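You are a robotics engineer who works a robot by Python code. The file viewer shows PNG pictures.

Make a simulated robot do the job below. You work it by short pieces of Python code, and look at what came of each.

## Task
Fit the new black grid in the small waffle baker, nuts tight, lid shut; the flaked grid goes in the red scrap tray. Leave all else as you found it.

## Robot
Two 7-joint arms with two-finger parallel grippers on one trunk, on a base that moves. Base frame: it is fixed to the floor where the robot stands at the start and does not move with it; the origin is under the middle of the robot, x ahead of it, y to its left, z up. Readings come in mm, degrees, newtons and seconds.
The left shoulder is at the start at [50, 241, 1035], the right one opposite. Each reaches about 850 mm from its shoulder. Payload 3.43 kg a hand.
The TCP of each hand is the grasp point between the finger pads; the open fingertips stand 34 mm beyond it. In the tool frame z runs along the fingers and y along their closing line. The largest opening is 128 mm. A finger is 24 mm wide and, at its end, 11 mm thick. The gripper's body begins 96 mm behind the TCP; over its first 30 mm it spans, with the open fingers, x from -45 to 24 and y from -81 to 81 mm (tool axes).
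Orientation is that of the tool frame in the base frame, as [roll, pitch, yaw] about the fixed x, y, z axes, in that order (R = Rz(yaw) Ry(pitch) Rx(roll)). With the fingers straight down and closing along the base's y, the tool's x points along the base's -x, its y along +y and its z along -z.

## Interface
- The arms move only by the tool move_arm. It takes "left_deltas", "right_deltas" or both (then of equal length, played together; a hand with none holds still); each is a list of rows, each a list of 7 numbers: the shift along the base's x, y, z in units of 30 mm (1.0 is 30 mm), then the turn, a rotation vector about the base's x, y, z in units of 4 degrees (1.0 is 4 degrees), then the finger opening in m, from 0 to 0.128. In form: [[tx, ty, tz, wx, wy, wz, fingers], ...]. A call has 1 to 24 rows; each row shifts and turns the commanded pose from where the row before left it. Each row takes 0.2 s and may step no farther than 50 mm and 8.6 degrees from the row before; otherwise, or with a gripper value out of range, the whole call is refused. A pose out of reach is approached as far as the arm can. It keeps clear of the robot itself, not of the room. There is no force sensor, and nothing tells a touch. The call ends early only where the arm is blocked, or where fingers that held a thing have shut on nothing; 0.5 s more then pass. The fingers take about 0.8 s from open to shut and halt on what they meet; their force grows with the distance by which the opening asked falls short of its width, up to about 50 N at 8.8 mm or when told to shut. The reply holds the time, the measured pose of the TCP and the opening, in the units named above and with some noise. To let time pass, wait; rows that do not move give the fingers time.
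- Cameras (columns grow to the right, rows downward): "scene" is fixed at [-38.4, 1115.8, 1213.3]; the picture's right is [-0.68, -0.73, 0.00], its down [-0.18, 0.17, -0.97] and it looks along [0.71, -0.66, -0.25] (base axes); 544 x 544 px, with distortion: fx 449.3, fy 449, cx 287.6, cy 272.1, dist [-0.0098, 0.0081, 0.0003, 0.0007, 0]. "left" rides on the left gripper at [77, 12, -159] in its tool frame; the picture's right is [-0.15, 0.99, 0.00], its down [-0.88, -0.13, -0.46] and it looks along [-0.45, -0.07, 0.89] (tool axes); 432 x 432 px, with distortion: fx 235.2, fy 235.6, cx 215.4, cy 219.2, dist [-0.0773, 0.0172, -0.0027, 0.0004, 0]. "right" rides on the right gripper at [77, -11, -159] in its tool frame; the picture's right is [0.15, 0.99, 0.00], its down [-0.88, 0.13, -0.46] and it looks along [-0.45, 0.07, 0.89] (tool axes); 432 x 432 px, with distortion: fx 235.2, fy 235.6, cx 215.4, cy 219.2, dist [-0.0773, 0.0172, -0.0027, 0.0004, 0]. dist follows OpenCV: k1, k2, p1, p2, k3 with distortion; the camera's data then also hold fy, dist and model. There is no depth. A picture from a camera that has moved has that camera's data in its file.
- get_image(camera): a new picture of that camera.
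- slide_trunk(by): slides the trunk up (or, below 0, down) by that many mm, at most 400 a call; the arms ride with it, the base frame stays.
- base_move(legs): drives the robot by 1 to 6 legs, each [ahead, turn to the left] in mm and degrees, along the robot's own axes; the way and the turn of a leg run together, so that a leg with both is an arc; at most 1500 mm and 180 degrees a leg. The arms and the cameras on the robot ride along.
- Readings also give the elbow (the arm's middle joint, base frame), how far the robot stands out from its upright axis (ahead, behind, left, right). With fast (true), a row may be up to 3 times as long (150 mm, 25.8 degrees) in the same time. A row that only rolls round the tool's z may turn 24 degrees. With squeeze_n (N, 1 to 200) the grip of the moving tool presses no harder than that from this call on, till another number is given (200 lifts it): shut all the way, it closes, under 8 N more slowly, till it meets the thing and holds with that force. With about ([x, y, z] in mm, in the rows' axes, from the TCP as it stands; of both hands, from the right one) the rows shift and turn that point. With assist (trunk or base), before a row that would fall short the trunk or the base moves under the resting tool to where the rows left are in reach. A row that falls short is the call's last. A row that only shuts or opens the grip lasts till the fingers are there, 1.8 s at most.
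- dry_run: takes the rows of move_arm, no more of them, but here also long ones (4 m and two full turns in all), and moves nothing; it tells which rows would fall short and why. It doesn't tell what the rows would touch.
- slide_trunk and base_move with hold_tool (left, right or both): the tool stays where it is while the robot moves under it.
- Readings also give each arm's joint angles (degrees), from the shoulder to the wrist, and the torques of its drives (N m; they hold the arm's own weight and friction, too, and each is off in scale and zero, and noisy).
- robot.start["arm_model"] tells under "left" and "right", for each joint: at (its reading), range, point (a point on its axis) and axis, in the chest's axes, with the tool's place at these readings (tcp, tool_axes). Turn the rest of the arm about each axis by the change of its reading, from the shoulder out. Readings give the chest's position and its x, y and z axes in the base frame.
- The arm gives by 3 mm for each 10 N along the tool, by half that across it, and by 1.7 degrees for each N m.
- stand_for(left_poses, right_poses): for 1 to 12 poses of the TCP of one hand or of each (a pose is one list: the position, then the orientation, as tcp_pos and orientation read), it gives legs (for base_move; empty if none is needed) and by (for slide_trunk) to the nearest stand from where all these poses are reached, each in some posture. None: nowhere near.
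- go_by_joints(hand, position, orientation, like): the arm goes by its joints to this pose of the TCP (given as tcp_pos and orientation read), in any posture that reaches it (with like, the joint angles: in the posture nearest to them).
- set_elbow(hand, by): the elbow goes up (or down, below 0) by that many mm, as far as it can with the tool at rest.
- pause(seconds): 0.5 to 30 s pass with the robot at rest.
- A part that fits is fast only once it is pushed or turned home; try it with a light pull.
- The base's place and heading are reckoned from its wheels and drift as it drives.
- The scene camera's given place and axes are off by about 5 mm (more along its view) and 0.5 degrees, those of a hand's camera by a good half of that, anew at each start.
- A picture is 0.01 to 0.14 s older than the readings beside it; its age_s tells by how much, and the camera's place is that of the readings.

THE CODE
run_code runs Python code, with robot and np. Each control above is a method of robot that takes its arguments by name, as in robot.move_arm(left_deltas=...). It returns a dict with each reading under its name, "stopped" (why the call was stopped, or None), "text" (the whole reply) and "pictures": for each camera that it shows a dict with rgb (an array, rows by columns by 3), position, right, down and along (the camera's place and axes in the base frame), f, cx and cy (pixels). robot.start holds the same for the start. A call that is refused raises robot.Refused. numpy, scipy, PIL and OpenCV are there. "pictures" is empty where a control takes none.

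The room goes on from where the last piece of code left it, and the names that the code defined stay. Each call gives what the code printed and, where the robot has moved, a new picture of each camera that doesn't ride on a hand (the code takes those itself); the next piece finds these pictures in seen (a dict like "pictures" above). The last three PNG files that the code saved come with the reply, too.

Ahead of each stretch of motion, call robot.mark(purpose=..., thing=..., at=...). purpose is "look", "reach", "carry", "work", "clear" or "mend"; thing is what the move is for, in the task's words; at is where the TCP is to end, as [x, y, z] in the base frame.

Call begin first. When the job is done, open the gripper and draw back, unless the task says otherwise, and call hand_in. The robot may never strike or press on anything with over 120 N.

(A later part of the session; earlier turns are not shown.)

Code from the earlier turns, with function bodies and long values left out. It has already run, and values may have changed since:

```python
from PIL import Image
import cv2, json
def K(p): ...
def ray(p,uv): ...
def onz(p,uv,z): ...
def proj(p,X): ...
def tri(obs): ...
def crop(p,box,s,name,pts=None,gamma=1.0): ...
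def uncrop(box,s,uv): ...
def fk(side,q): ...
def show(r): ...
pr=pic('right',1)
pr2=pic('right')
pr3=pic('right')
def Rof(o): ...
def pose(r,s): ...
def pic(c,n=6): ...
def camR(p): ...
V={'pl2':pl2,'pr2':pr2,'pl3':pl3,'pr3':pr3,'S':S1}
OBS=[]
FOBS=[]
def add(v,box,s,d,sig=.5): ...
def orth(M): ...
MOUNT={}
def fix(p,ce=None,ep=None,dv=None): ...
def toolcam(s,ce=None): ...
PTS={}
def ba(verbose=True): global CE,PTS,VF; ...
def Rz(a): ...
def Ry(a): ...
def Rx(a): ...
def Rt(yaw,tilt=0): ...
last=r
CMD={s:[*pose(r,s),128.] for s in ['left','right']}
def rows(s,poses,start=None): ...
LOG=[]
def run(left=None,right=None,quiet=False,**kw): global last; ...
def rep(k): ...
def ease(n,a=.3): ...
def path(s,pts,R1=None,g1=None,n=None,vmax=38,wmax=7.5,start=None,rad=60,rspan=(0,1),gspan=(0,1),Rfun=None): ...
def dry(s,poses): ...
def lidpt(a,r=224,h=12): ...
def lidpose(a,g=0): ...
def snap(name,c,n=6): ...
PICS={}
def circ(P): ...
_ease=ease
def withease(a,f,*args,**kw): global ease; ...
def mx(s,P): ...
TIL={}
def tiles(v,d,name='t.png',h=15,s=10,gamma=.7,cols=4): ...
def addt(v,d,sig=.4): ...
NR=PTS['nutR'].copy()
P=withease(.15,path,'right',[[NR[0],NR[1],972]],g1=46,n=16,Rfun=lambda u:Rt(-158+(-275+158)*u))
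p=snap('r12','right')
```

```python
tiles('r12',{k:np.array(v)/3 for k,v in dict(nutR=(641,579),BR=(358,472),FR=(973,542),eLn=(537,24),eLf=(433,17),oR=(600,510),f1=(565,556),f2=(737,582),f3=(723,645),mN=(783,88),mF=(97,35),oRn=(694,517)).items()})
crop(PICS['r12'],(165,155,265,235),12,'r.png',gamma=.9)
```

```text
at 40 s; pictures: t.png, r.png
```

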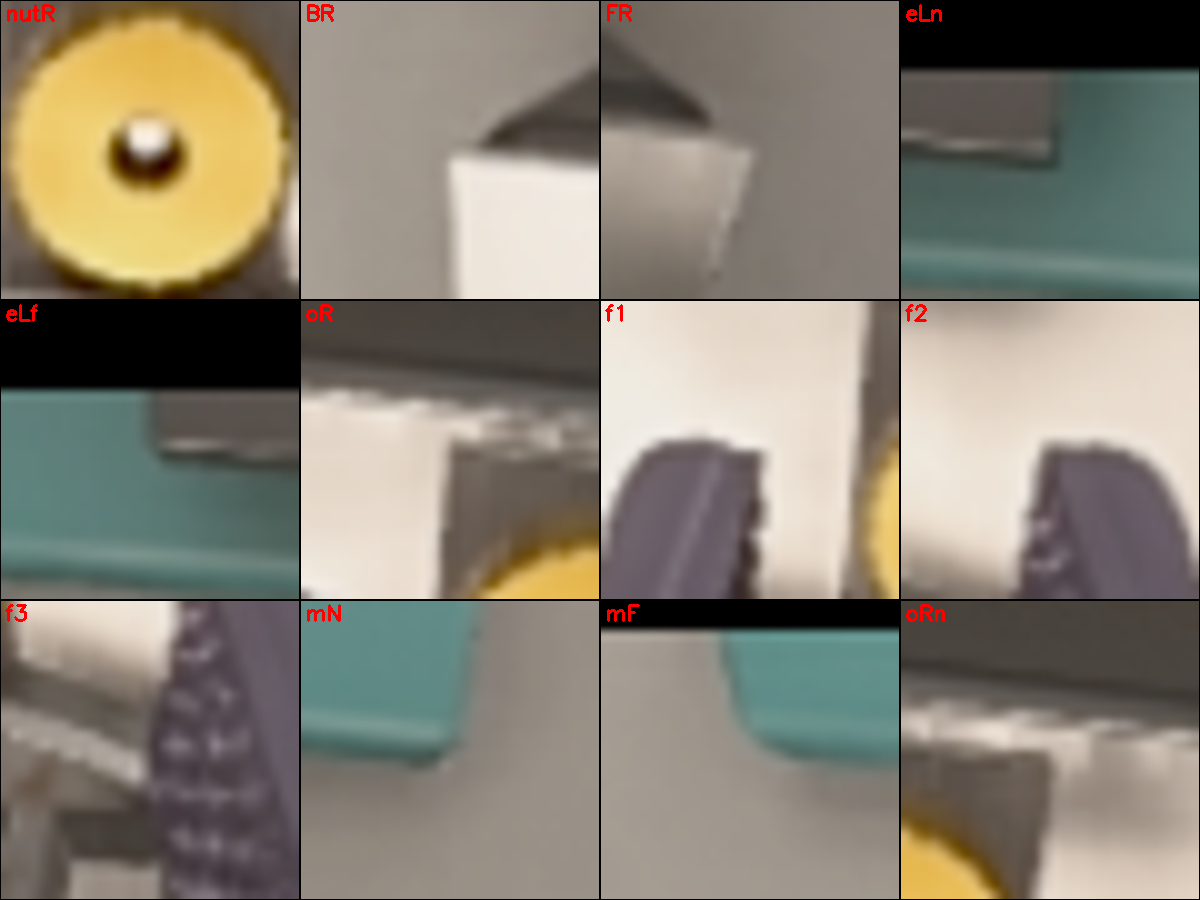

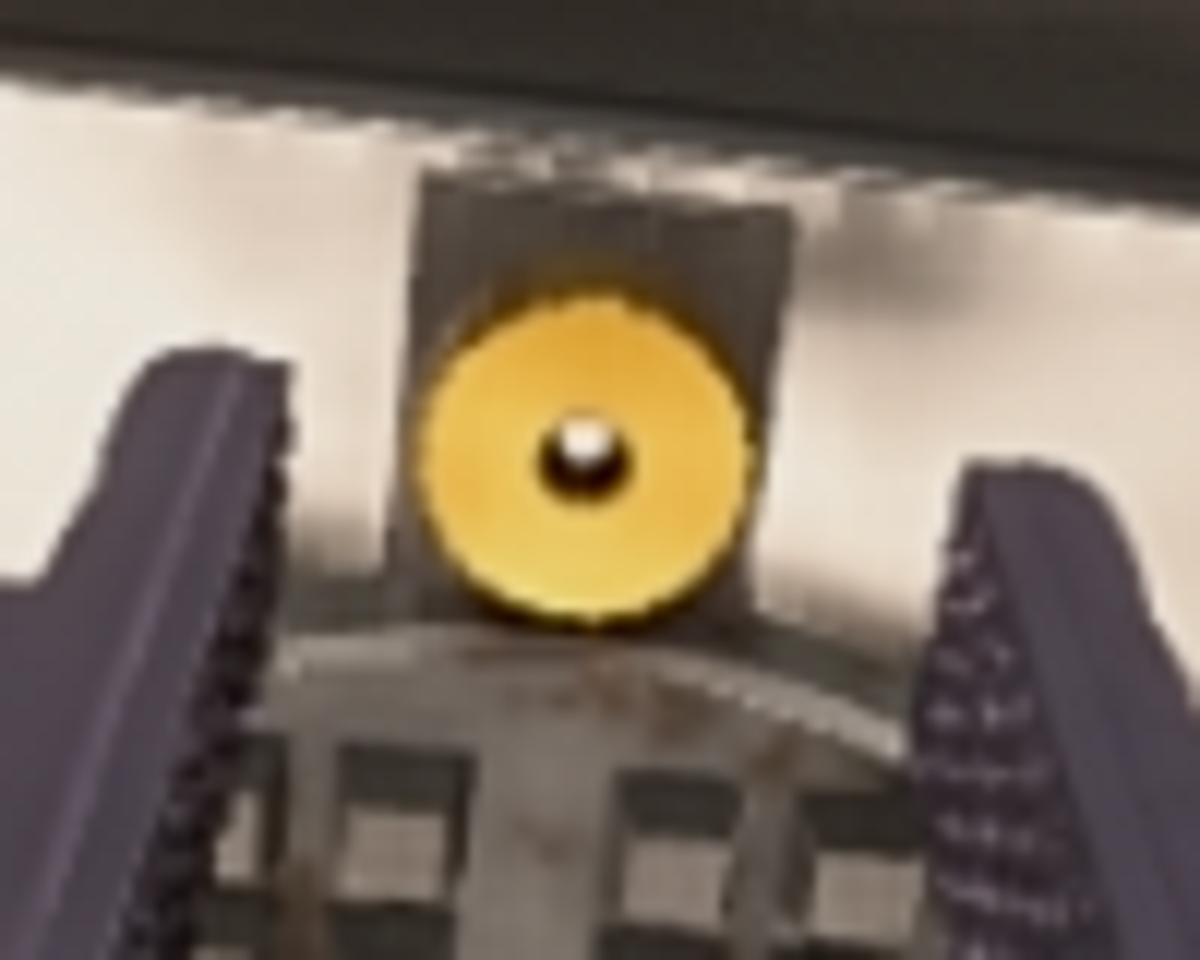

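```python
u0,v0,s=TIL['r11']['oR'];add('r11',(u0,v0),s,{'oR':(1060,768)})
addt('r12',dict(nutR=(148,152),BR=(449,155),FR=(756,150),eLn=(1056,150),eLf=(157,444),oR=(449,448)))
for k,uv,x,sg in [('f1',(766,451),12,-1),('f2',(1044,443),12,1)]:
    u0,v0,s=TIL['r12'][k];FOBS.append(('right',x,sg,23.3,np.array(uncrop((u0,v0),s,uv))))
for uv,x,sg in [((262,482),12,-1),((950,584),12,1),((902,790),-12,1)]: FOBS.append(('right',x,sg,32.3,np.array(uncrop((150,130),9,uv))))
allr=[p0_right,pr,pr2,pr3]+[p for p in PICS.values() if p['cam']=='right']
print(np.array([p['R'].T@(p['position']-p['t']) for p in allr]))
MOUNT['right']=(np.mean([p['R'].T@(p['position']-p['t']) for p in allr],0),orth(np.mean([p['R'].T@camR(p) for p in allr],0)))
def blend(p):
    if p['cam']=='scene' or 'raw' in p: return
    o,R=MOUNT[p['cam']];p['raw']=(p['position'].copy(),camR(p))
    Rn=orth(.6*p['R']@R+.4*camR(p));p.update(position=.7*(p['t']+p['R']@o)+.3*p['position'],right=Rn[:,0],down=Rn[:,1],along=Rn[:,2])
for p in list(V.values())+list(PICS.values()): blend(p)
_snap=snap
def snap(name,c,n=6):
    p=_snap(name,c,n);blend(p);return p
ba()
C0=(PTS['nutL']+PTS['nutR'])/2
for z in [908,911,914,917]:
    a=np.array([onz(VF['r12'],uncrop((165,155),12,uv),z) for uv in [(300,640),(430,622),(700,655),(800,692),(890,738)]])
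    b_=np.array([onz(VF['r11'],uncrop((165,130),12,uv),z) for uv in [(565,50),(520,300),(410,500),(345,590)]]+[onz(VF['r11'],uncrop((0,30),12,uv),z) for uv in [(725,370),(660,500),(612,670)]])
    print(z,np.linalg.norm((a-C0)[:,:2],axis=1),np.linalg.norm((b_-C0)[:,:2],axis=1))
print('nut dia',np.linalg.norm(onz(VF['r12'],uncrop((165,155),12,(413,455)),PTS['nutR'][2])-onz(VF['r12'],uncrop((165,155),12,(757,460)),PTS['nutR'][2])))
o,d=ray(VF['r12'],uncrop((165,155),12,(582,432)));NR=PTS['nutR'];k=((NR-o)[:2]@d[:2])/(d[:2]@d[:2]);print('stud tip',o+k*d)
```

```text
[[  78.3   -9.5 -157.9]
 [  77.4  -10.2 -156.8]
 [  78.1  -10.7 -157.4]
 [  78.4  -10.7 -157.1]
 [  79.   -11.7 -158.4]
 [  79.7  -10.6 -158.5]
 [  77.1  -10.9 -158. ]
 [  77.1  -10.7 -158.1]
 [  77.   -10.9 -157.9]
 [  77.3  -11.2 -158.9]
 [  78.5   -9.9 -158.1]
 [  75.1  -12.2 -158.3]
 [  76.   -10.7 -158. ]]
{'left': array([-1.44,  2.  ,  0.77, -0.31, -0.21, -0.04]), 'right': array([-0.35, -0.84, -0.72,  0.22, -0.07,  0.02]), 'scene': array([ 7.11, -4.  ,  2.63,  0.1 , -0.41,  0.28])} [0.23 0.57 0.05] [-0.47  1.   -0.13] rms 0.5276682791033545
BL [777.7 473.1 896.6] [0.7 0.7 1. ] [('pr3', 0.4), ('pr2', 0.3), ('S', 0.3), ('r4', 0.0), ('r6', 0.4)]
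BR [767.9 228.2 896.6] [0.5 0.4 1. ] [('pr3', 0.6), ('pr2', 0.1), ('r4', 0.7), ('r6', 0.2), ('r11', 0.8), ('r12', 0.2)]
FL [567.4 483.  896.5] [0.6 0.6 1. ] [('pr3', 0.4), ('pr2', 0.2), ('pl2', 0.3), ('pl3', 0.6), ('S', 0.8), ('r9', 1.1), ('r11', 0.3)]
FR [557.5 238.4 896.7] [0.5 0.5 1. ] [('pr3', 0.5), ('pr2', 0.3), ('S', 0.2), ('r9', 0.2), ('r11', 0.6), ('r12', 0.8)]
HL [816.4 364.  951.7] [1.4 0.6 1.6] [('pr3', 0.3), ('pr2', 0.6), ('S', 0.7), ('r4', 0.4)]
HR [816.6 334.7 951.7] [1.4 0.6 1.6] [('pr3', 0.4), ('S', 0.4), ('r4', 0.2)]
eLf [744.2  96.5 863.9] [0.6 0.8 1.5] [('r9', 0.1), ('r6', 0.2), ('pr2', 0.3), ('r11', 0.3), ('r12', 0.3)]
eLn [712.6  97.1 863.8] [0.6 0.8 1.5] [('r9', 0.7), ('r6', 0.3), ('pr2', 0.3), ('r11', 0.6), ('r12', 0.3)]
gL [728.6  80.1 863.9] [0.7 1.  1.5] [('r9', 0.6), ('r6', 0.3), ('pr2', 0.2), ('r11', 0.1)]
gR [ 725.3 -128.7  863.9] [1.  1.8 1.5] [('r9', 0.2), ('r11', 0.1)]
hL [755.1 365.4 951.8] [0.9 0.5 1.6] [('pr3', 0.8), ('S', 0.5), ('r4', 0.3)]
hR [754.8 336.9 951.7] [0.9 0.5 1.6] [('pr3', 0.8), ('S', 0.3), ('r4', 0.3)]
mF [863.9  99.1 843.5] [1.4 1.4 2.1] [('r9', 0.1), ('r6', 0.1), ('pr2', 0.1), ('r11', 0.4)]
mN [634.2 103.5 843.5] [0.7 1.3 2.1] [('r9', 0.1), ('r6', 0.1), ('pr2', 0.0), ('r11', 0.3)]
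nutL [680.  458.5 922.3] [0.5 0.6 1. ] [('pr3', 0.4), ('pr2', 0.2), ('pl2', 0.5), ('S', 0.2), ('r4', 0.5), ('r11', 0.5)]
nutR [671.5 251.1 922.1] [0.4 0.4 1. ] [('pr3', 0.5), ('pr2', 0.1), ('r11', 0.3), ('r12', 0.4)]
oR [686.5 235.  901.2] [0.5 0.5 1.7] [('r11', 0.0), ('r12', 0.0)]
pL [565.7 404.9 941.4] [0.7 0.7 1.5] [('pr3', 0.4), ('pr2', 0.4), ('pl3', 0.2), ('S', 0.5)]
pR [562.9 326.2 941.4] [0.8 0.8 1.5] [('pr3', 0.3), ('pr2', 0.3), ('S', 0.1)]
tL [852.6  -9.8 874.4] [2.4 2.7 2.9] [('r9', 0.4), ('r6', 0.2), ('S', 0.3)]
tLb [852.2  -8.8 865.6] [2.8 3.2 3.4] [('r9', 0.1), ('r6', 0.1), ('S', 0.2)]
tR [853.3 -37.8 874.4] [2.4 2.9 2.9] [('r9', 0.1), ('r6', 0.0), ('S', 0.2)]
908 [83.  83.5 82.9 82.1 81.3] [84.2 85.4 84.9 85.5 87.4 87.7 87.8]
911 [84.2 84.8 84.2 83.4 82.5] [84.3 85.2 84.6 85.1 85.8 86.  86. ]
914 [85.5 86.1 85.5 84.7 83.7] [84.3 85.1 84.4 84.7 84.2 84.3 84.2]
917 [86.8 87.5 86.8 85.9 84.9] [84.3 85.  84.1 84.3 82.7 82.7 82.4]
nut dia 26.834078139902655
stud tip [671.9 251.1 915.1]
at 40 s; pictures: none, as the robot has not moved
```

```python
def intool(s,uv,z):
    return onz(toolcam(s),uv,z)
p=PICS['r12'];uv=[o[2] for o in OBS if o[0]=='r12' and o[1]=='nutR'][0]
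nt=intool('right',uv,p['t'][2]-922.2);print(nt,p['t']+p['R']@nt,CMD['right'][0]+CMD['right'][1]@nt)
p=PICS['r11'];uv=[o[2] for o in OBS if o[0]=='r11' and o[1]=='nutR'][0]
nt2=intool('right',uv,p['t'][2]-922.2);print(nt2,p['t']+p['R']@nt2,p['cmd'][0]+p['cmd'][1]@nt2)
GR=CMD['right'][0]+CMD['right'][1]@nt;GR[2]=949.6;print(GR)
if np.linalg.norm(GR[:2]-NR[:2])<2:
    R=CMD['right'][1]
    run(right=path('right',[GR],g1=36,n=4))
    p=snap('r13','right');crop(p,(165,155,265,245),10,'r.png',gamma=.9)
```

```text
[ 1.7 -2.2 49.1] [671.5 250.4 922.2] [672.1 249.8 922.9]
[ 1.2 -1.2 87.8] [672.4 251.5 922.2] [673.5 251.3 922.2]
[672.1 249.8 949.6]
right t 40.8 pos [672.6 249.4 949.8] err [ 0.54 -0.36  0.2 ] rot err [ 0.08 -0.21 -0.1 ] grip 36.1
   q [124.6, 13.0, -131.5, 86.0, -50.3, 65.6, 145.7] tq [13.67, 1.38, 4.45, -3.81, -0.04, 0.05, -0.05] elbow [483.2, 43.8, 1296.9] chest [176.1, 342.9, 1134.7]
at 41 s; pictures: scene, r.png
```

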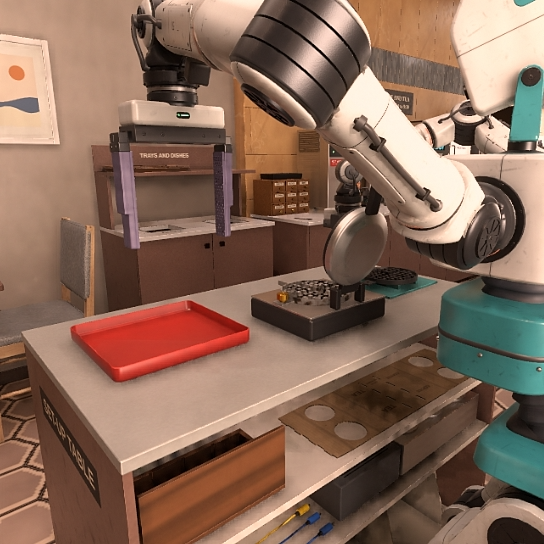

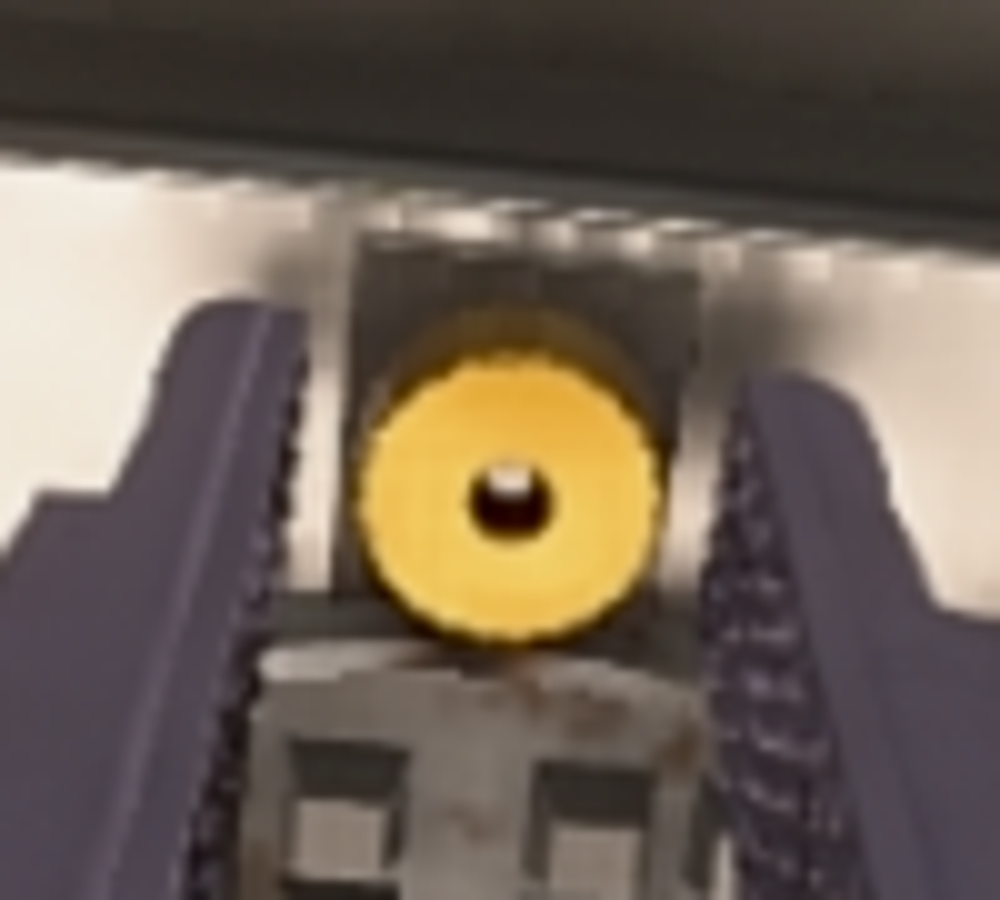

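```python
from scipy.ndimage import map_coordinates
def nutfit(p,z=27.5,c0=(0,0),r0=13.2,q=None,chan='yel',ret=False,span=2.5):
    q=q or toolcam(p['cam']);a=p['rgb'].astype(float)
    I=(a[...,0]+a[...,1])/2-a[...,2]
    c=np.array(c0,float)
    for it in range(4):
        rr=np.linspace(r0-span-(2 if it==0 else 0),r0+span+(2 if it==0 else 0),81);E=[]
        for th in np.radians(np.arange(0,360,4)):
            X=np.c_[c[0]+rr*np.cos(th),c[1]+rr*np.sin(th),np.full(81,z)];uv=proj(q,X)
            v=map_coordinates(I,[uv[:,1],uv[:,0]],order=3,prefilter=False);g=np.gradient(v)
            k=np.argmin(g) if chan=='yel' else np.argmax(g);E.append(X[k])
        E=np.array(E);cc,r=circ(E)
        for j in range(4):
            d=np.abs(np.linalg.norm(E[:,:2]-cc,axis=1)-r);cc,r=circ(E[d<=np.percentile(d,70)])
        c=cc
    return np.round(c,2).tolist(),round(float(2*r),2),proj(q,[*c,z])[0]
def nf(name,z=27.5,c0=(0,0)):
    p=PICS[name];o=nutfit(p,z,c0);h=nutfit(p,z,o[0],3.6,chan='hole',span=1.2);print(name,'outer',o,'hole',h);return o,h
nf('r12',49.1);nf('r13',27.6);nf('r11',87.8)
```

```text
r12 outer ([1.28, -2.21], 26.06, array([213.2, 193.2])) hole ([1.68, -2.31], 6.32, array([213.1, 192.7]))
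r13 outer ([-0.94, 0.38], 26.01, array([215.6, 204.8])) hole ([-0.7, 0.37], 6.48, array([215.6, 204.6]))
r11 outer ([1.01, -0.96], 26.06, array([214.6, 180.9])) hole ([0.89, -1.09], 6.46, array([214.5, 181. ]))
at 41 s; pictures: none, as the robot has not moved
```

```python
GR=np.array([671.8,250.7,949.6]);YW={'right':-275.,'left':0.}
R=CMD['right'][1]
run(right=[(GR,R,30),(GR,R,0)],squeeze_n=200)
p=snap('r14','right');nf('r14',27.6);crop(p,(165,155,265,245),10,'r0.png',gamma=.9)
def turnposes(s,by,dz=0,g=None,wmax=22,dxy=(0,0),a=.2):
    t,R,g0=CMD[s];g=g0 if g is None else g
    n=int(np.ceil(abs(by)/wmax))
    while np.diff(np.r_[0,_ease(n,a)]).max()*abs(by)>wmax: n+=1
    return [(t+np.array([dxy[0],dxy[1],dz])*u,Rz(by*u)@R,g) for u in _ease(n,a)]
def turn(s,by,dz=0,g=None,wmax=22,dxy=(0,0),**kw):
    try: run(**{s:turnposes(s,by,dz,g,wmax,dxy)},**kw)
    except robot.Refused as e:
        print('refused',e);run(**{s:turnposes(s,by,dz,g,8.5,dxy,.1)},**kw)
    YW[s]+=by
robot.mark(purpose='work',thing='right nut',at=GR.tolist())
if 21<last['right_grip_width']<28:
    turn('right',120,1.0,wmax=16)
    p=snap('r15','right');nf('r15',27.6);crop(p,(165,155,265,245),10,'r.png',gamma=.9)
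    crop(fix(p),(0,0,432,300),3,'r2.png',pts=[PTS[k] for k in ['FL','BL','FR','BR','nutR','nutL','gL','mN','mF']],gamma=.8)
```

```text
right t 42.0 pos [672.3 249.9 949.5] err [ 0.5 -0.8 -0.1] rot err [ 0.07 -0.31 -0.1 ] grip 26.0
   q [124.7, 12.9, -131.5, 86.1, -50.4, 65.5, 145.9] tq [13.83, 1.06, 4.8, -2.96, 0.25, 0.4, -0.03] elbow [481.5, 44.8, 1298.0] chest [176.3, 342.9, 1134.7]
r14 outer ([-0.78, -0.08], 26.14, array([215.1, 204.6])) hole ([-0.46, -0.12], 6.67, array([215.1, 204.3]))
right t 44.6 pos [672.4 251.6 949.6] err [ 0.6  0.9 -1. ] rot err [ 0.22 -0.01  0.2 ] grip 26.0
   q [113.1, 19.7, -113.9, 85.5, -66.4, 77.0, 32.6] tq [14.07, 0.95, 5.0, -1.74, 0.2, 0.82, -0.04] elbow [499.6, 10.5, 1245.4] chest [176.5, 343.3, 1135.8]
r15 outer ([-0.11, 0.05], 26.19, array([215.3, 203.9])) hole ([-0.19, -0.16], 6.82, array([215.1, 204. ]))
at 45 s; pictures: scene, r0.png, r.png, r2.png
```

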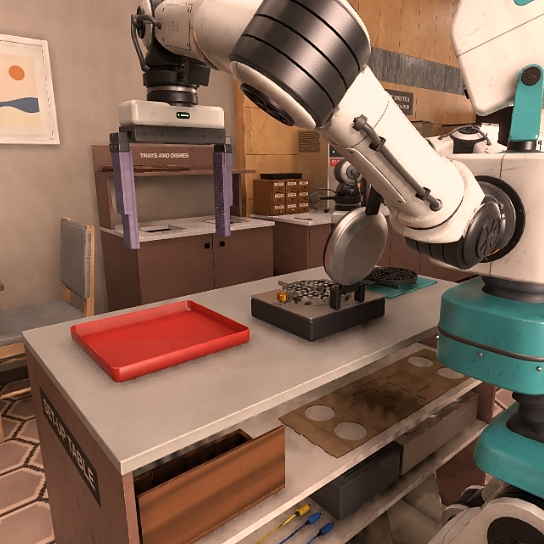

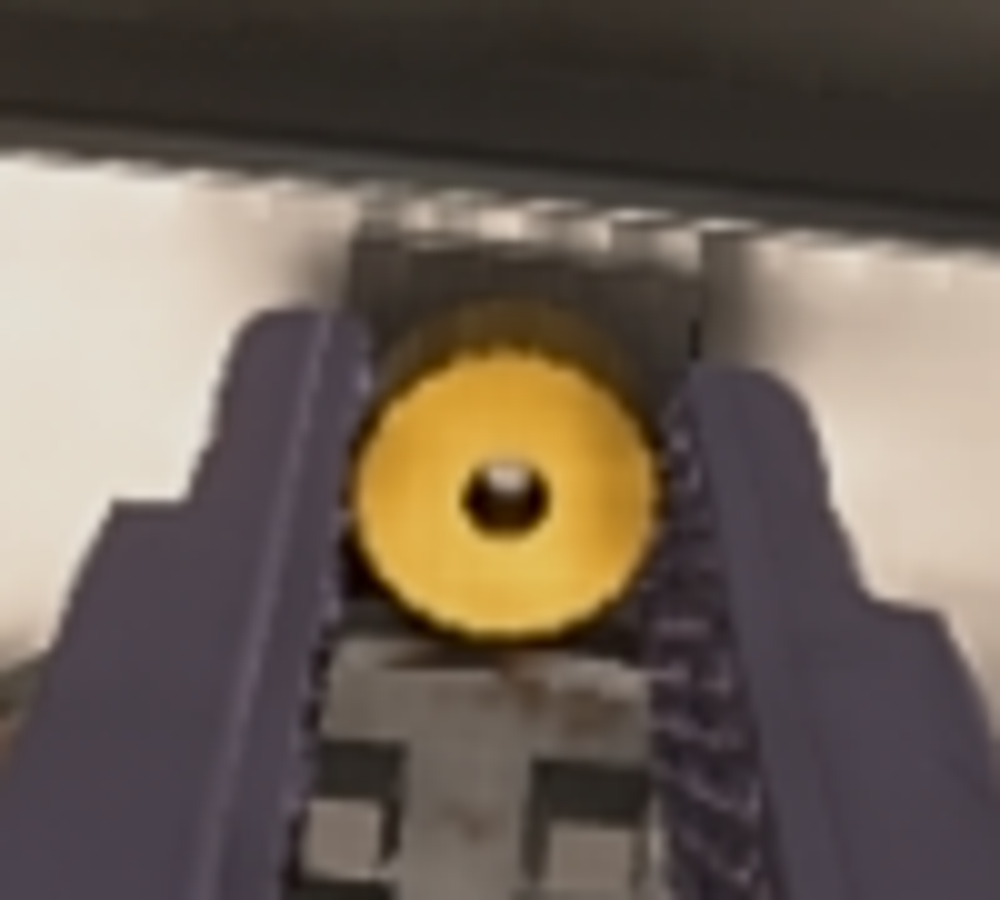

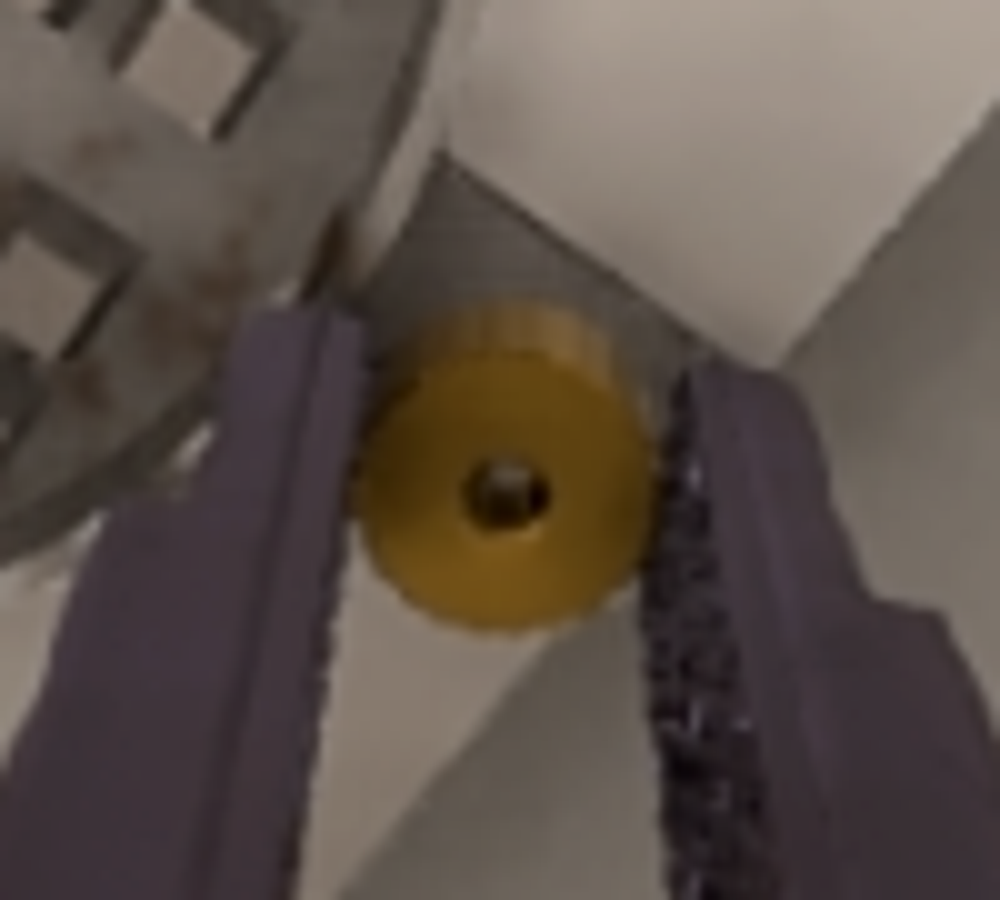

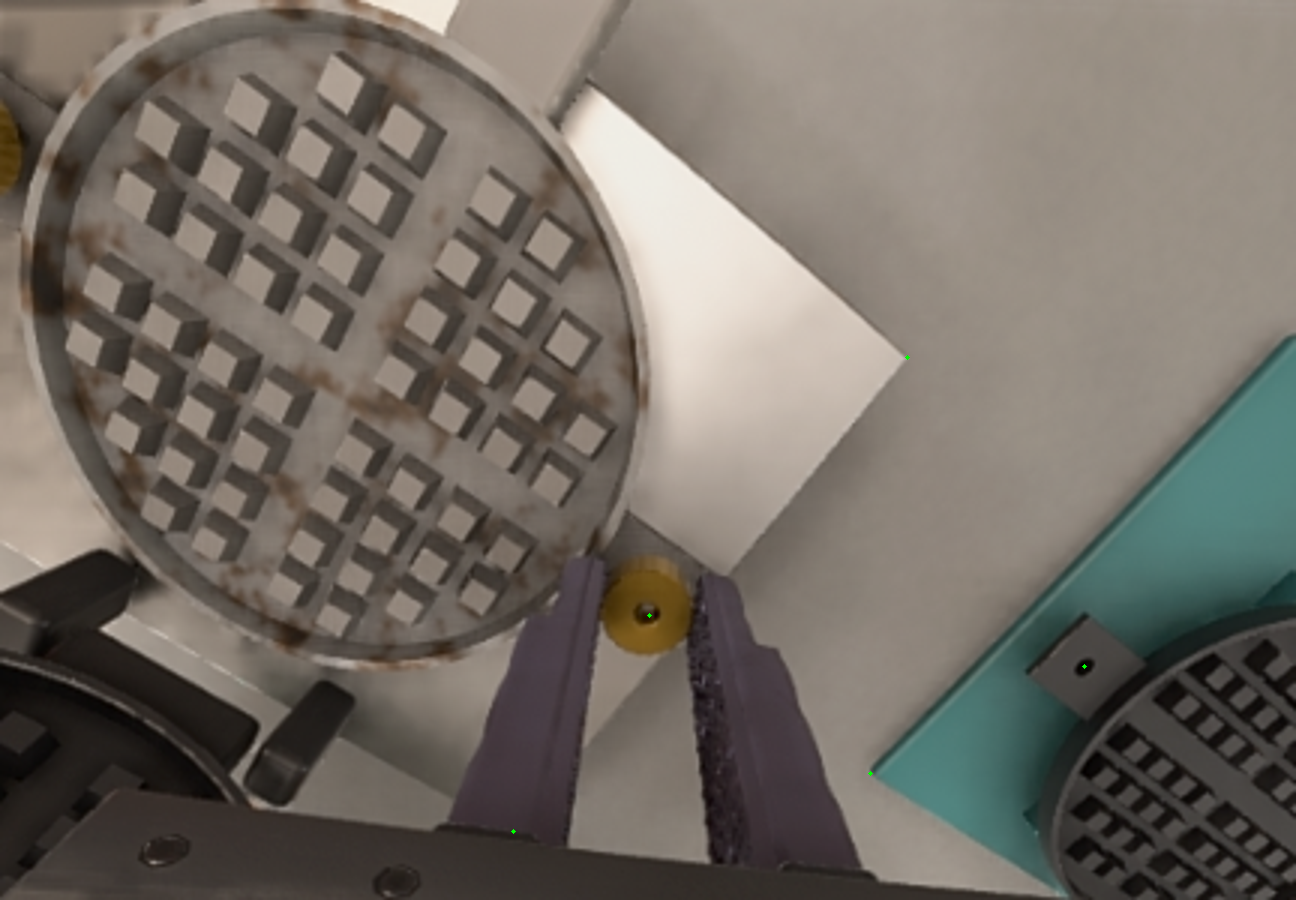

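```python
turn('right',195,1.0)
p=snap('r16','right');nf('r16',27.6);crop(p,(165,155,265,245),10,'r.png',gamma=.9)
crop(fix(p),(0,0,432,300),3,'r2.png',pts=[PTS[k] for k in ['FL','BL','FR','BR','nutR','nutL','gL','mN','mF']],gamma=.8)
```

```text
right t 47.1 pos [671.6 251.8 950.2] err [-0.2  1.1 -1.4] rot err [0.08 0.06 0.4 ] grip 26.0
   q [102.0, 22.6, -97.7, 85.7, -78.7, 88.0, -159.0] tq [15.65, 1.37, 7.29, -1.36, -0.1, 0.29, -0.13] elbow [508.2, -4.4, 1195.7] chest [176.5, 343.1, 1135.7]
r16 outer ([-0.48, -0.02], 25.86, array([215.2, 204.3])) hole ([-0.48, -0.05], 6.58, array([215.1, 204.3]))
at 47 s; pictures: scene, r.png, r2.png
```

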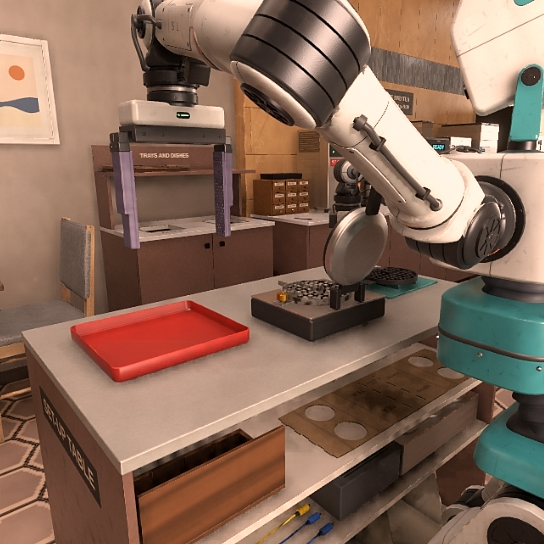

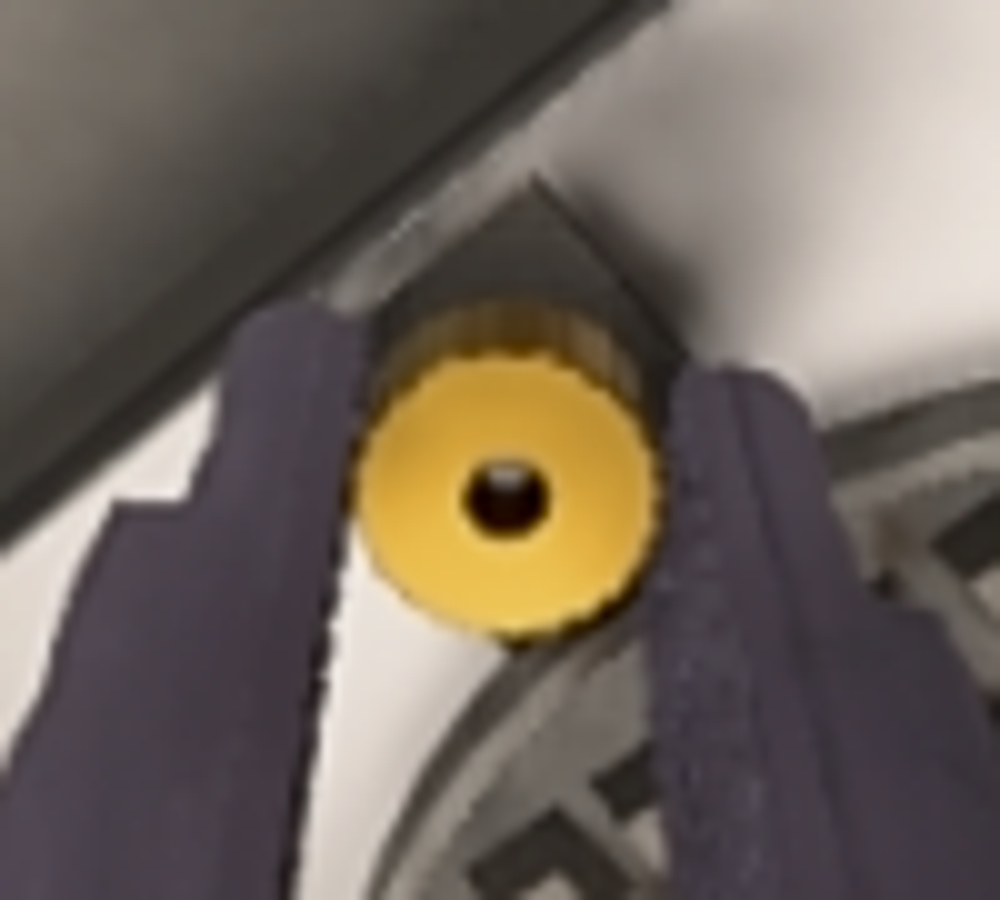

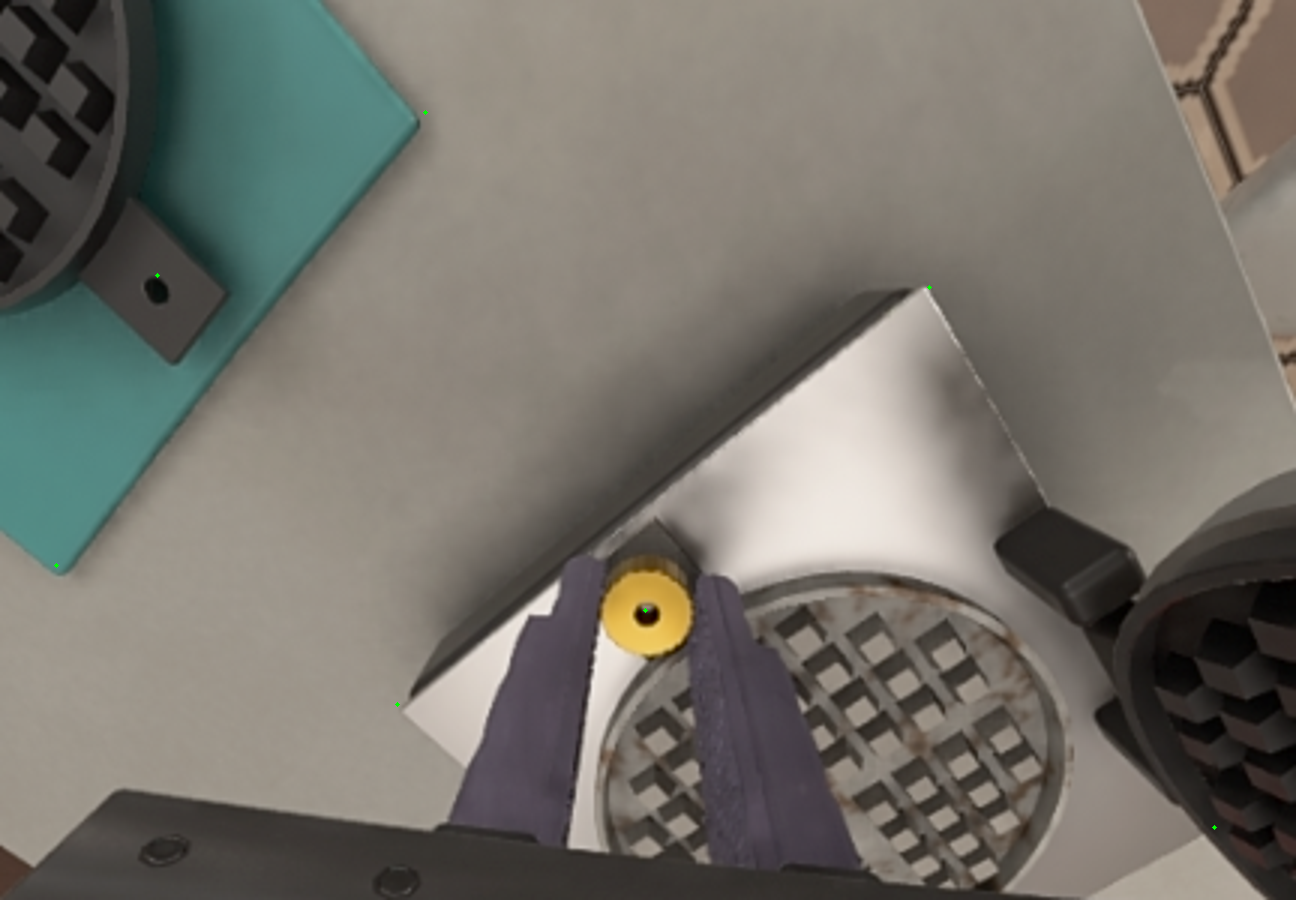

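```python
def shift(s,d,g=None,n=2,**kw):
    return run(**{s:path(s,[CMD[s][0]+np.array(d,float)],g1=g,n=n)},**kw)
shift('right',[0,0,2.5])
p=snap('r17','right');nf('r17',27.6);crop(p,(165,155,265,245),10,'r.png',gamma=.9)
def flow(a,b,box):
    A=cv2.cvtColor(PICS[a]['rgb'],cv2.COLOR_RGB2GRAY)[box[1]:box[3],box[0]:box[2]].astype(np.float32);B=cv2.cvtColor(PICS[b]['rgb'],cv2.COLOR_RGB2GRAY)[box[1]:box[3],box[0]:box[2]].astype(np.float32)
    w=np.eye(2,3,dtype=np.float32);cc,w=cv2.findTransformECC(A,B,w,cv2.MOTION_TRANSLATION,(3,100,1e-6),None,3);return np.round(w[:,2],2).tolist(),round(cc,3)
print(flow('r16','r17',(30,75,80,125)),flow('r16','r17',(285,85,330,125)),flow('r16','r17',(280,200,340,260)))
q=fix(PICS['r16']);print([proj(q,X-[0,0,2.5])-proj(q,X) for X in [PTS['gL'],PTS['FR'],np.array([650,350,912.])]])
```

```text
right t 47.5 pos [671.6 251.8 950.2] err [-0.2  1.1 -3.9] rot err [0.08 0.06 0.4 ] grip 26.0
   q [102.1, 22.7, -97.7, 85.8, -78.7, 88.0, -158.9] tq [18.37, 1.62, 8.26, -1.51, 0.01, 0.39, 0.03] elbow [508.2, -4.4, 1195.7] chest [176.8, 343.1, 1135.6]
r17 outer ([-0.53, 0.02], 25.93, array([215.2, 204.4])) hole ([-0.5, -0.06], 6.58, array([215.1, 204.3]))
([0.5400000214576721, -2.3499999046325684], 0.988) ([0.8399999737739563, 1.190000057220459], 0.99) ([-0.6899999976158142, 1.0399999618530273], 0.983)
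[array([[1.6, 0.1]]), array([[-1.1,  0.1]]), array([[-0.7, -1.4]])]
at 48 s; pictures: scene, r.png
```

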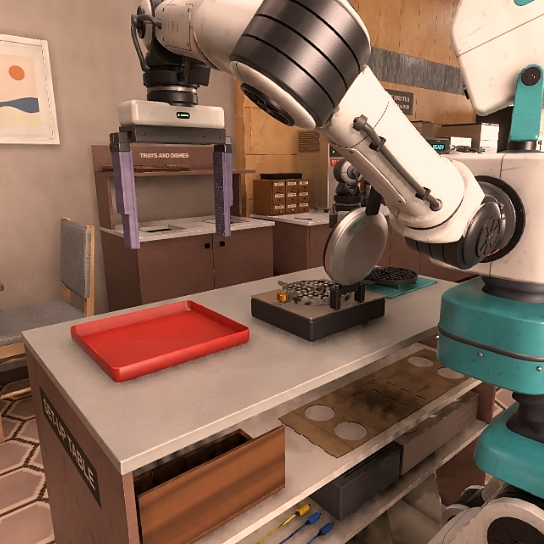

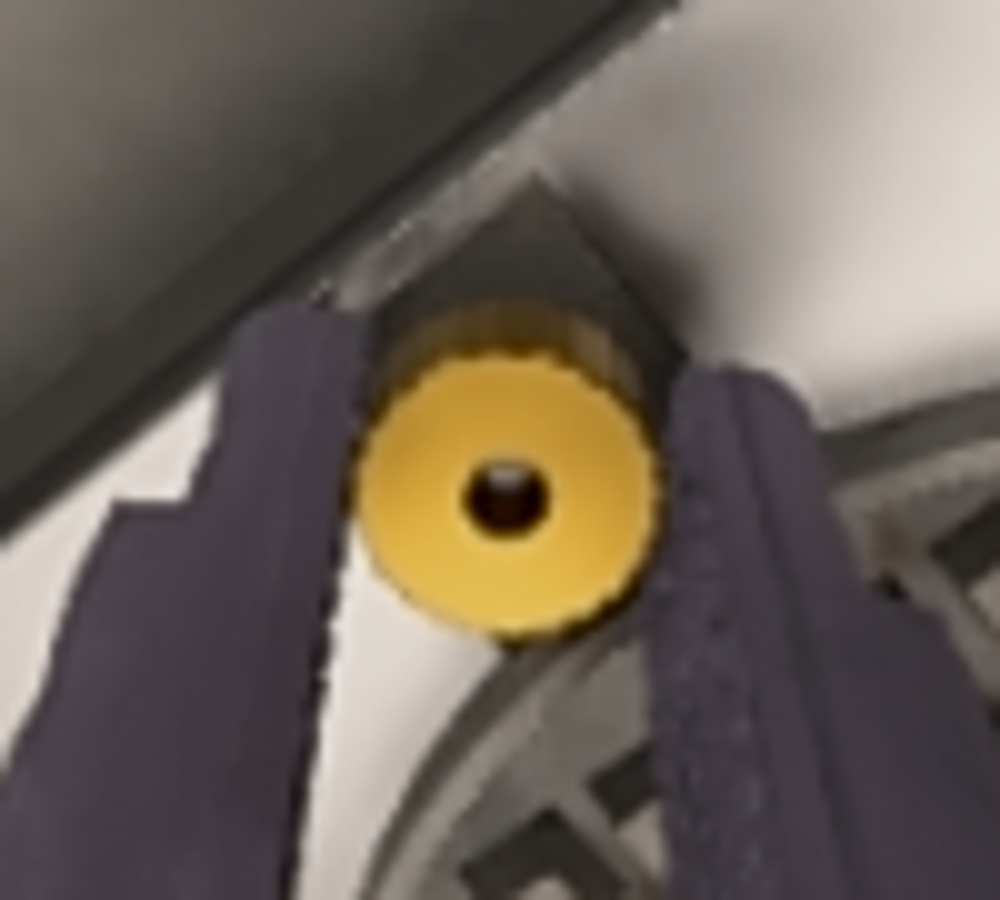

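```python
def rewind(s,by,to,gopen=34,sq=200):
    t,R,g=CMD[s];to=np.array(to,float);P=[(to,R,g),(to,R,gopen)]
    keep=CMD[s];CMD[s]=[to,R,gopen];T=turnposes(s,by,wmax=23.5,a=.15);CMD[s]=keep
    run(**{s:P+T+[T[-1],(T[-1][0],T[-1][1],0)]},squeeze_n=sq);YW[s]+=by
rewind('right',-325,[671.8,250.9,950.3])
p=snap('r18','right');nf('r18',27.6);crop(p,(165,155,265,245),10,'r0.png',gamma=.9)
turn('right',325,3.0)
p=snap('r19','right');nf('r19',27.6);crop(p,(165,155,265,245),10,'r.png',gamma=.9)
```

```text
right t 52.6 pos [671.7 249.9 950.3] err [-0.1 -1.   0. ] rot err [ 0.02 -0.32 -0.1 ] grip 26.0
   q [124.8, 12.7, -132.0, 86.2, -50.0, 65.0, 155.7] tq [14.25, 1.34, 4.85, -3.31, 0.25, 0.22, 0.01] elbow [482.4, 44.6, 1297.6] chest [176.5, 343.1, 1136.2]
r18 outer ([-0.94, 0.01], 26.11, array([215.1, 204.8])) hole ([-0.58, -0.03], 6.57, array([215.2, 204.4]))
right t 56.6 pos [671.9 251.7 950.7] err [ 0.1  0.8 -2.6] rot err [-0.13  0.15  0.3 ] grip 26.0
   q [102.0, 22.6, -97.6, 85.6, -78.8, 88.1, -158.9] tq [18.0, 1.48, 8.75, -1.82, -0.14, 0.23, -0.12] elbow [511.0, -1.8, 1195.5] chest [176.8, 343.0, 1135.7]
r19 outer ([-0.75, 0.05], 25.93, array([215.2, 204.6])) hole ([-0.73, -0.04], 6.45, array([215.1, 204.6]))
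at 57 s; pictures: scene, r0.png, r.png
```

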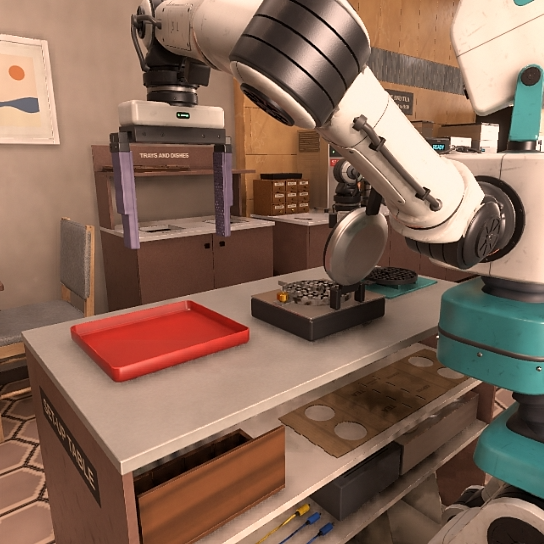

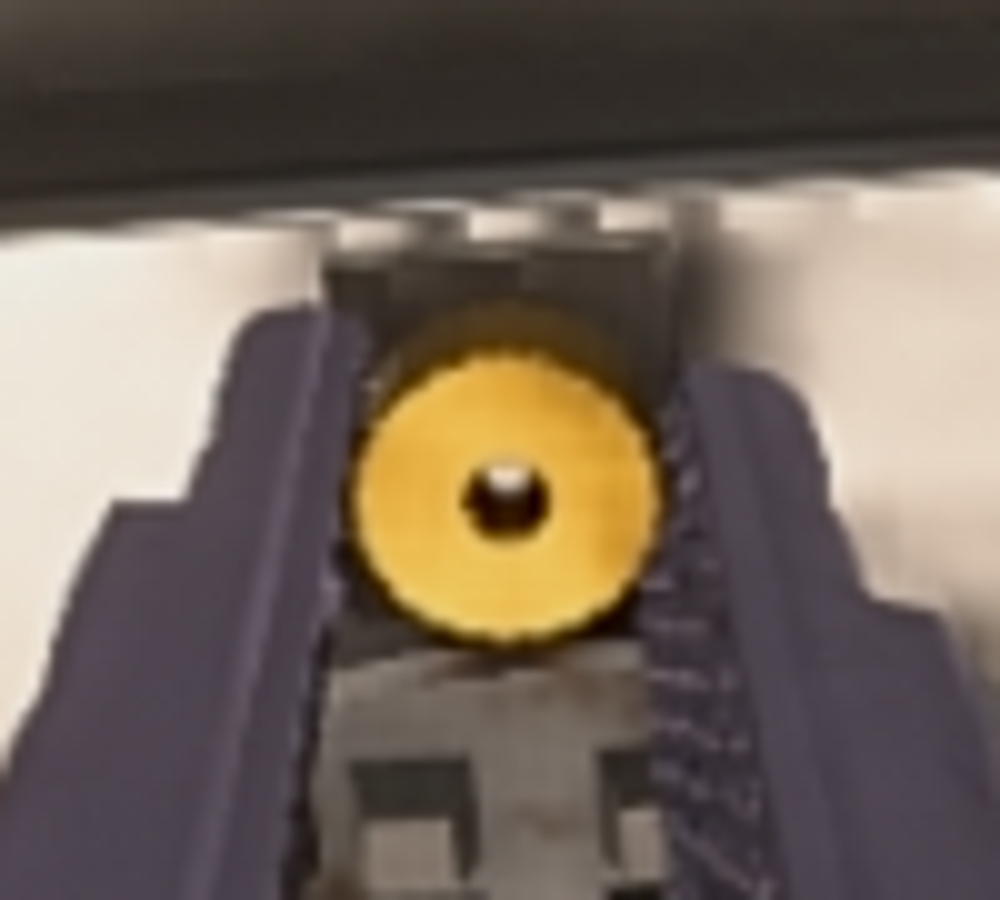

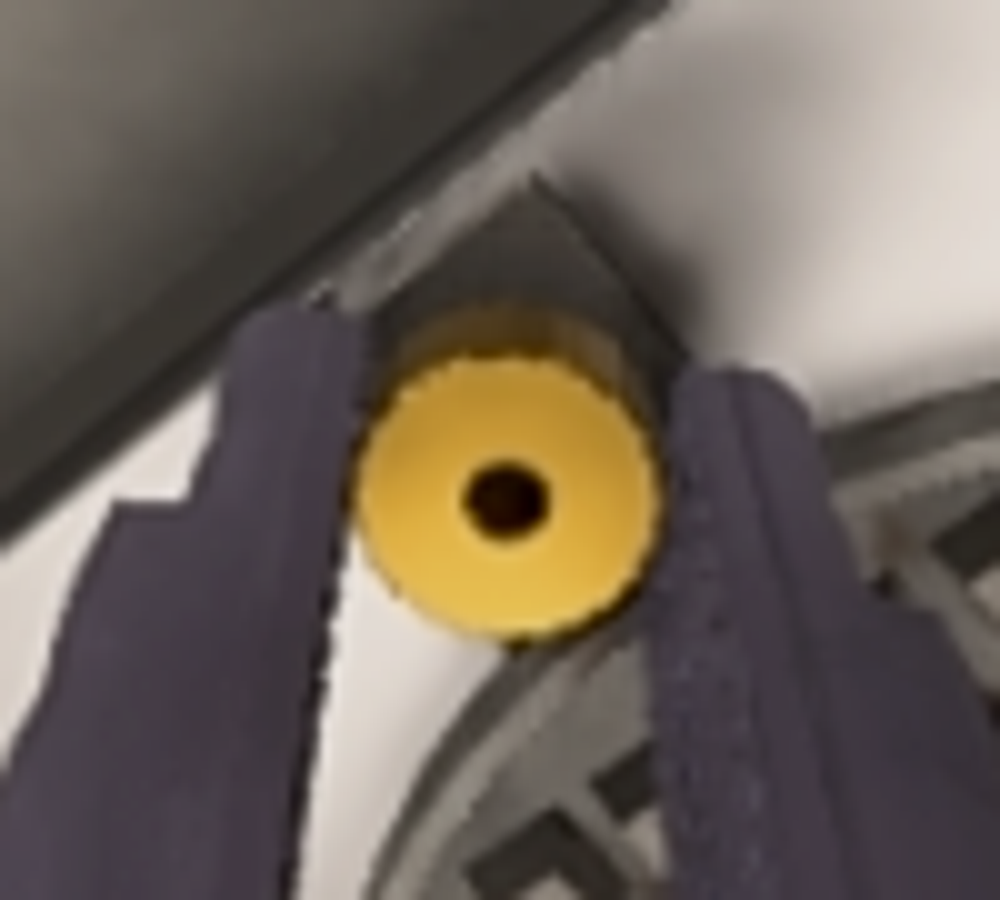

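```python
rewind('right',-328,[671.8,250.9,950.6])
p=snap('r20','right');nf('r20',27.6);crop(p,(165,155,265,245),10,'r0.png',gamma=.9)
turn('right',330,3.0)
p=snap('r21','right');nf('r21',27.6);crop(p,(165,155,265,245),10,'r.png',gamma=.9)
```

```text
right t 61.7 pos [671.9 251.3 950.3] err [ 0.1  0.4 -0.3] rot err [-0. -0. -0.] grip 26.0
   q [124.7, 12.8, -131.5, 85.9, -50.2, 65.8, 158.7] tq [13.67, 1.21, 4.94, -3.65, 0.2, 0.29, -0.09] elbow [480.8, 41.5, 1293.4] chest [176.4, 343.6, 1134.1]
r20 outer ([-1.28, 0.12], 26.29, array([215.2, 205.2])) hole ([-1.19, 0.17], 6.4, array([215.3, 205.1]))
right t 65.8 pos [671.6 250.7 950.6] err [-0.2 -0.2 -3. ] rot err [ 0.07  0.07 -0.2 ] grip 25.9
   q [101.7, 22.8, -97.2, 85.7, -78.9, 88.2, -160.5] tq [17.64, 0.36, 8.27, -1.46, -0.23, 0.17, 0.04] elbow [512.4, -3.4, 1192.5] chest [177.7, 341.9, 1135.3]
r21 outer ([-1.02, 0.07], 26.0, array([215.2, 204.9])) hole ([-1.15, 0.08], 6.56, array([215.2, 205. ]))
at 66 s; pictures: scene, r0.png, r.png
```

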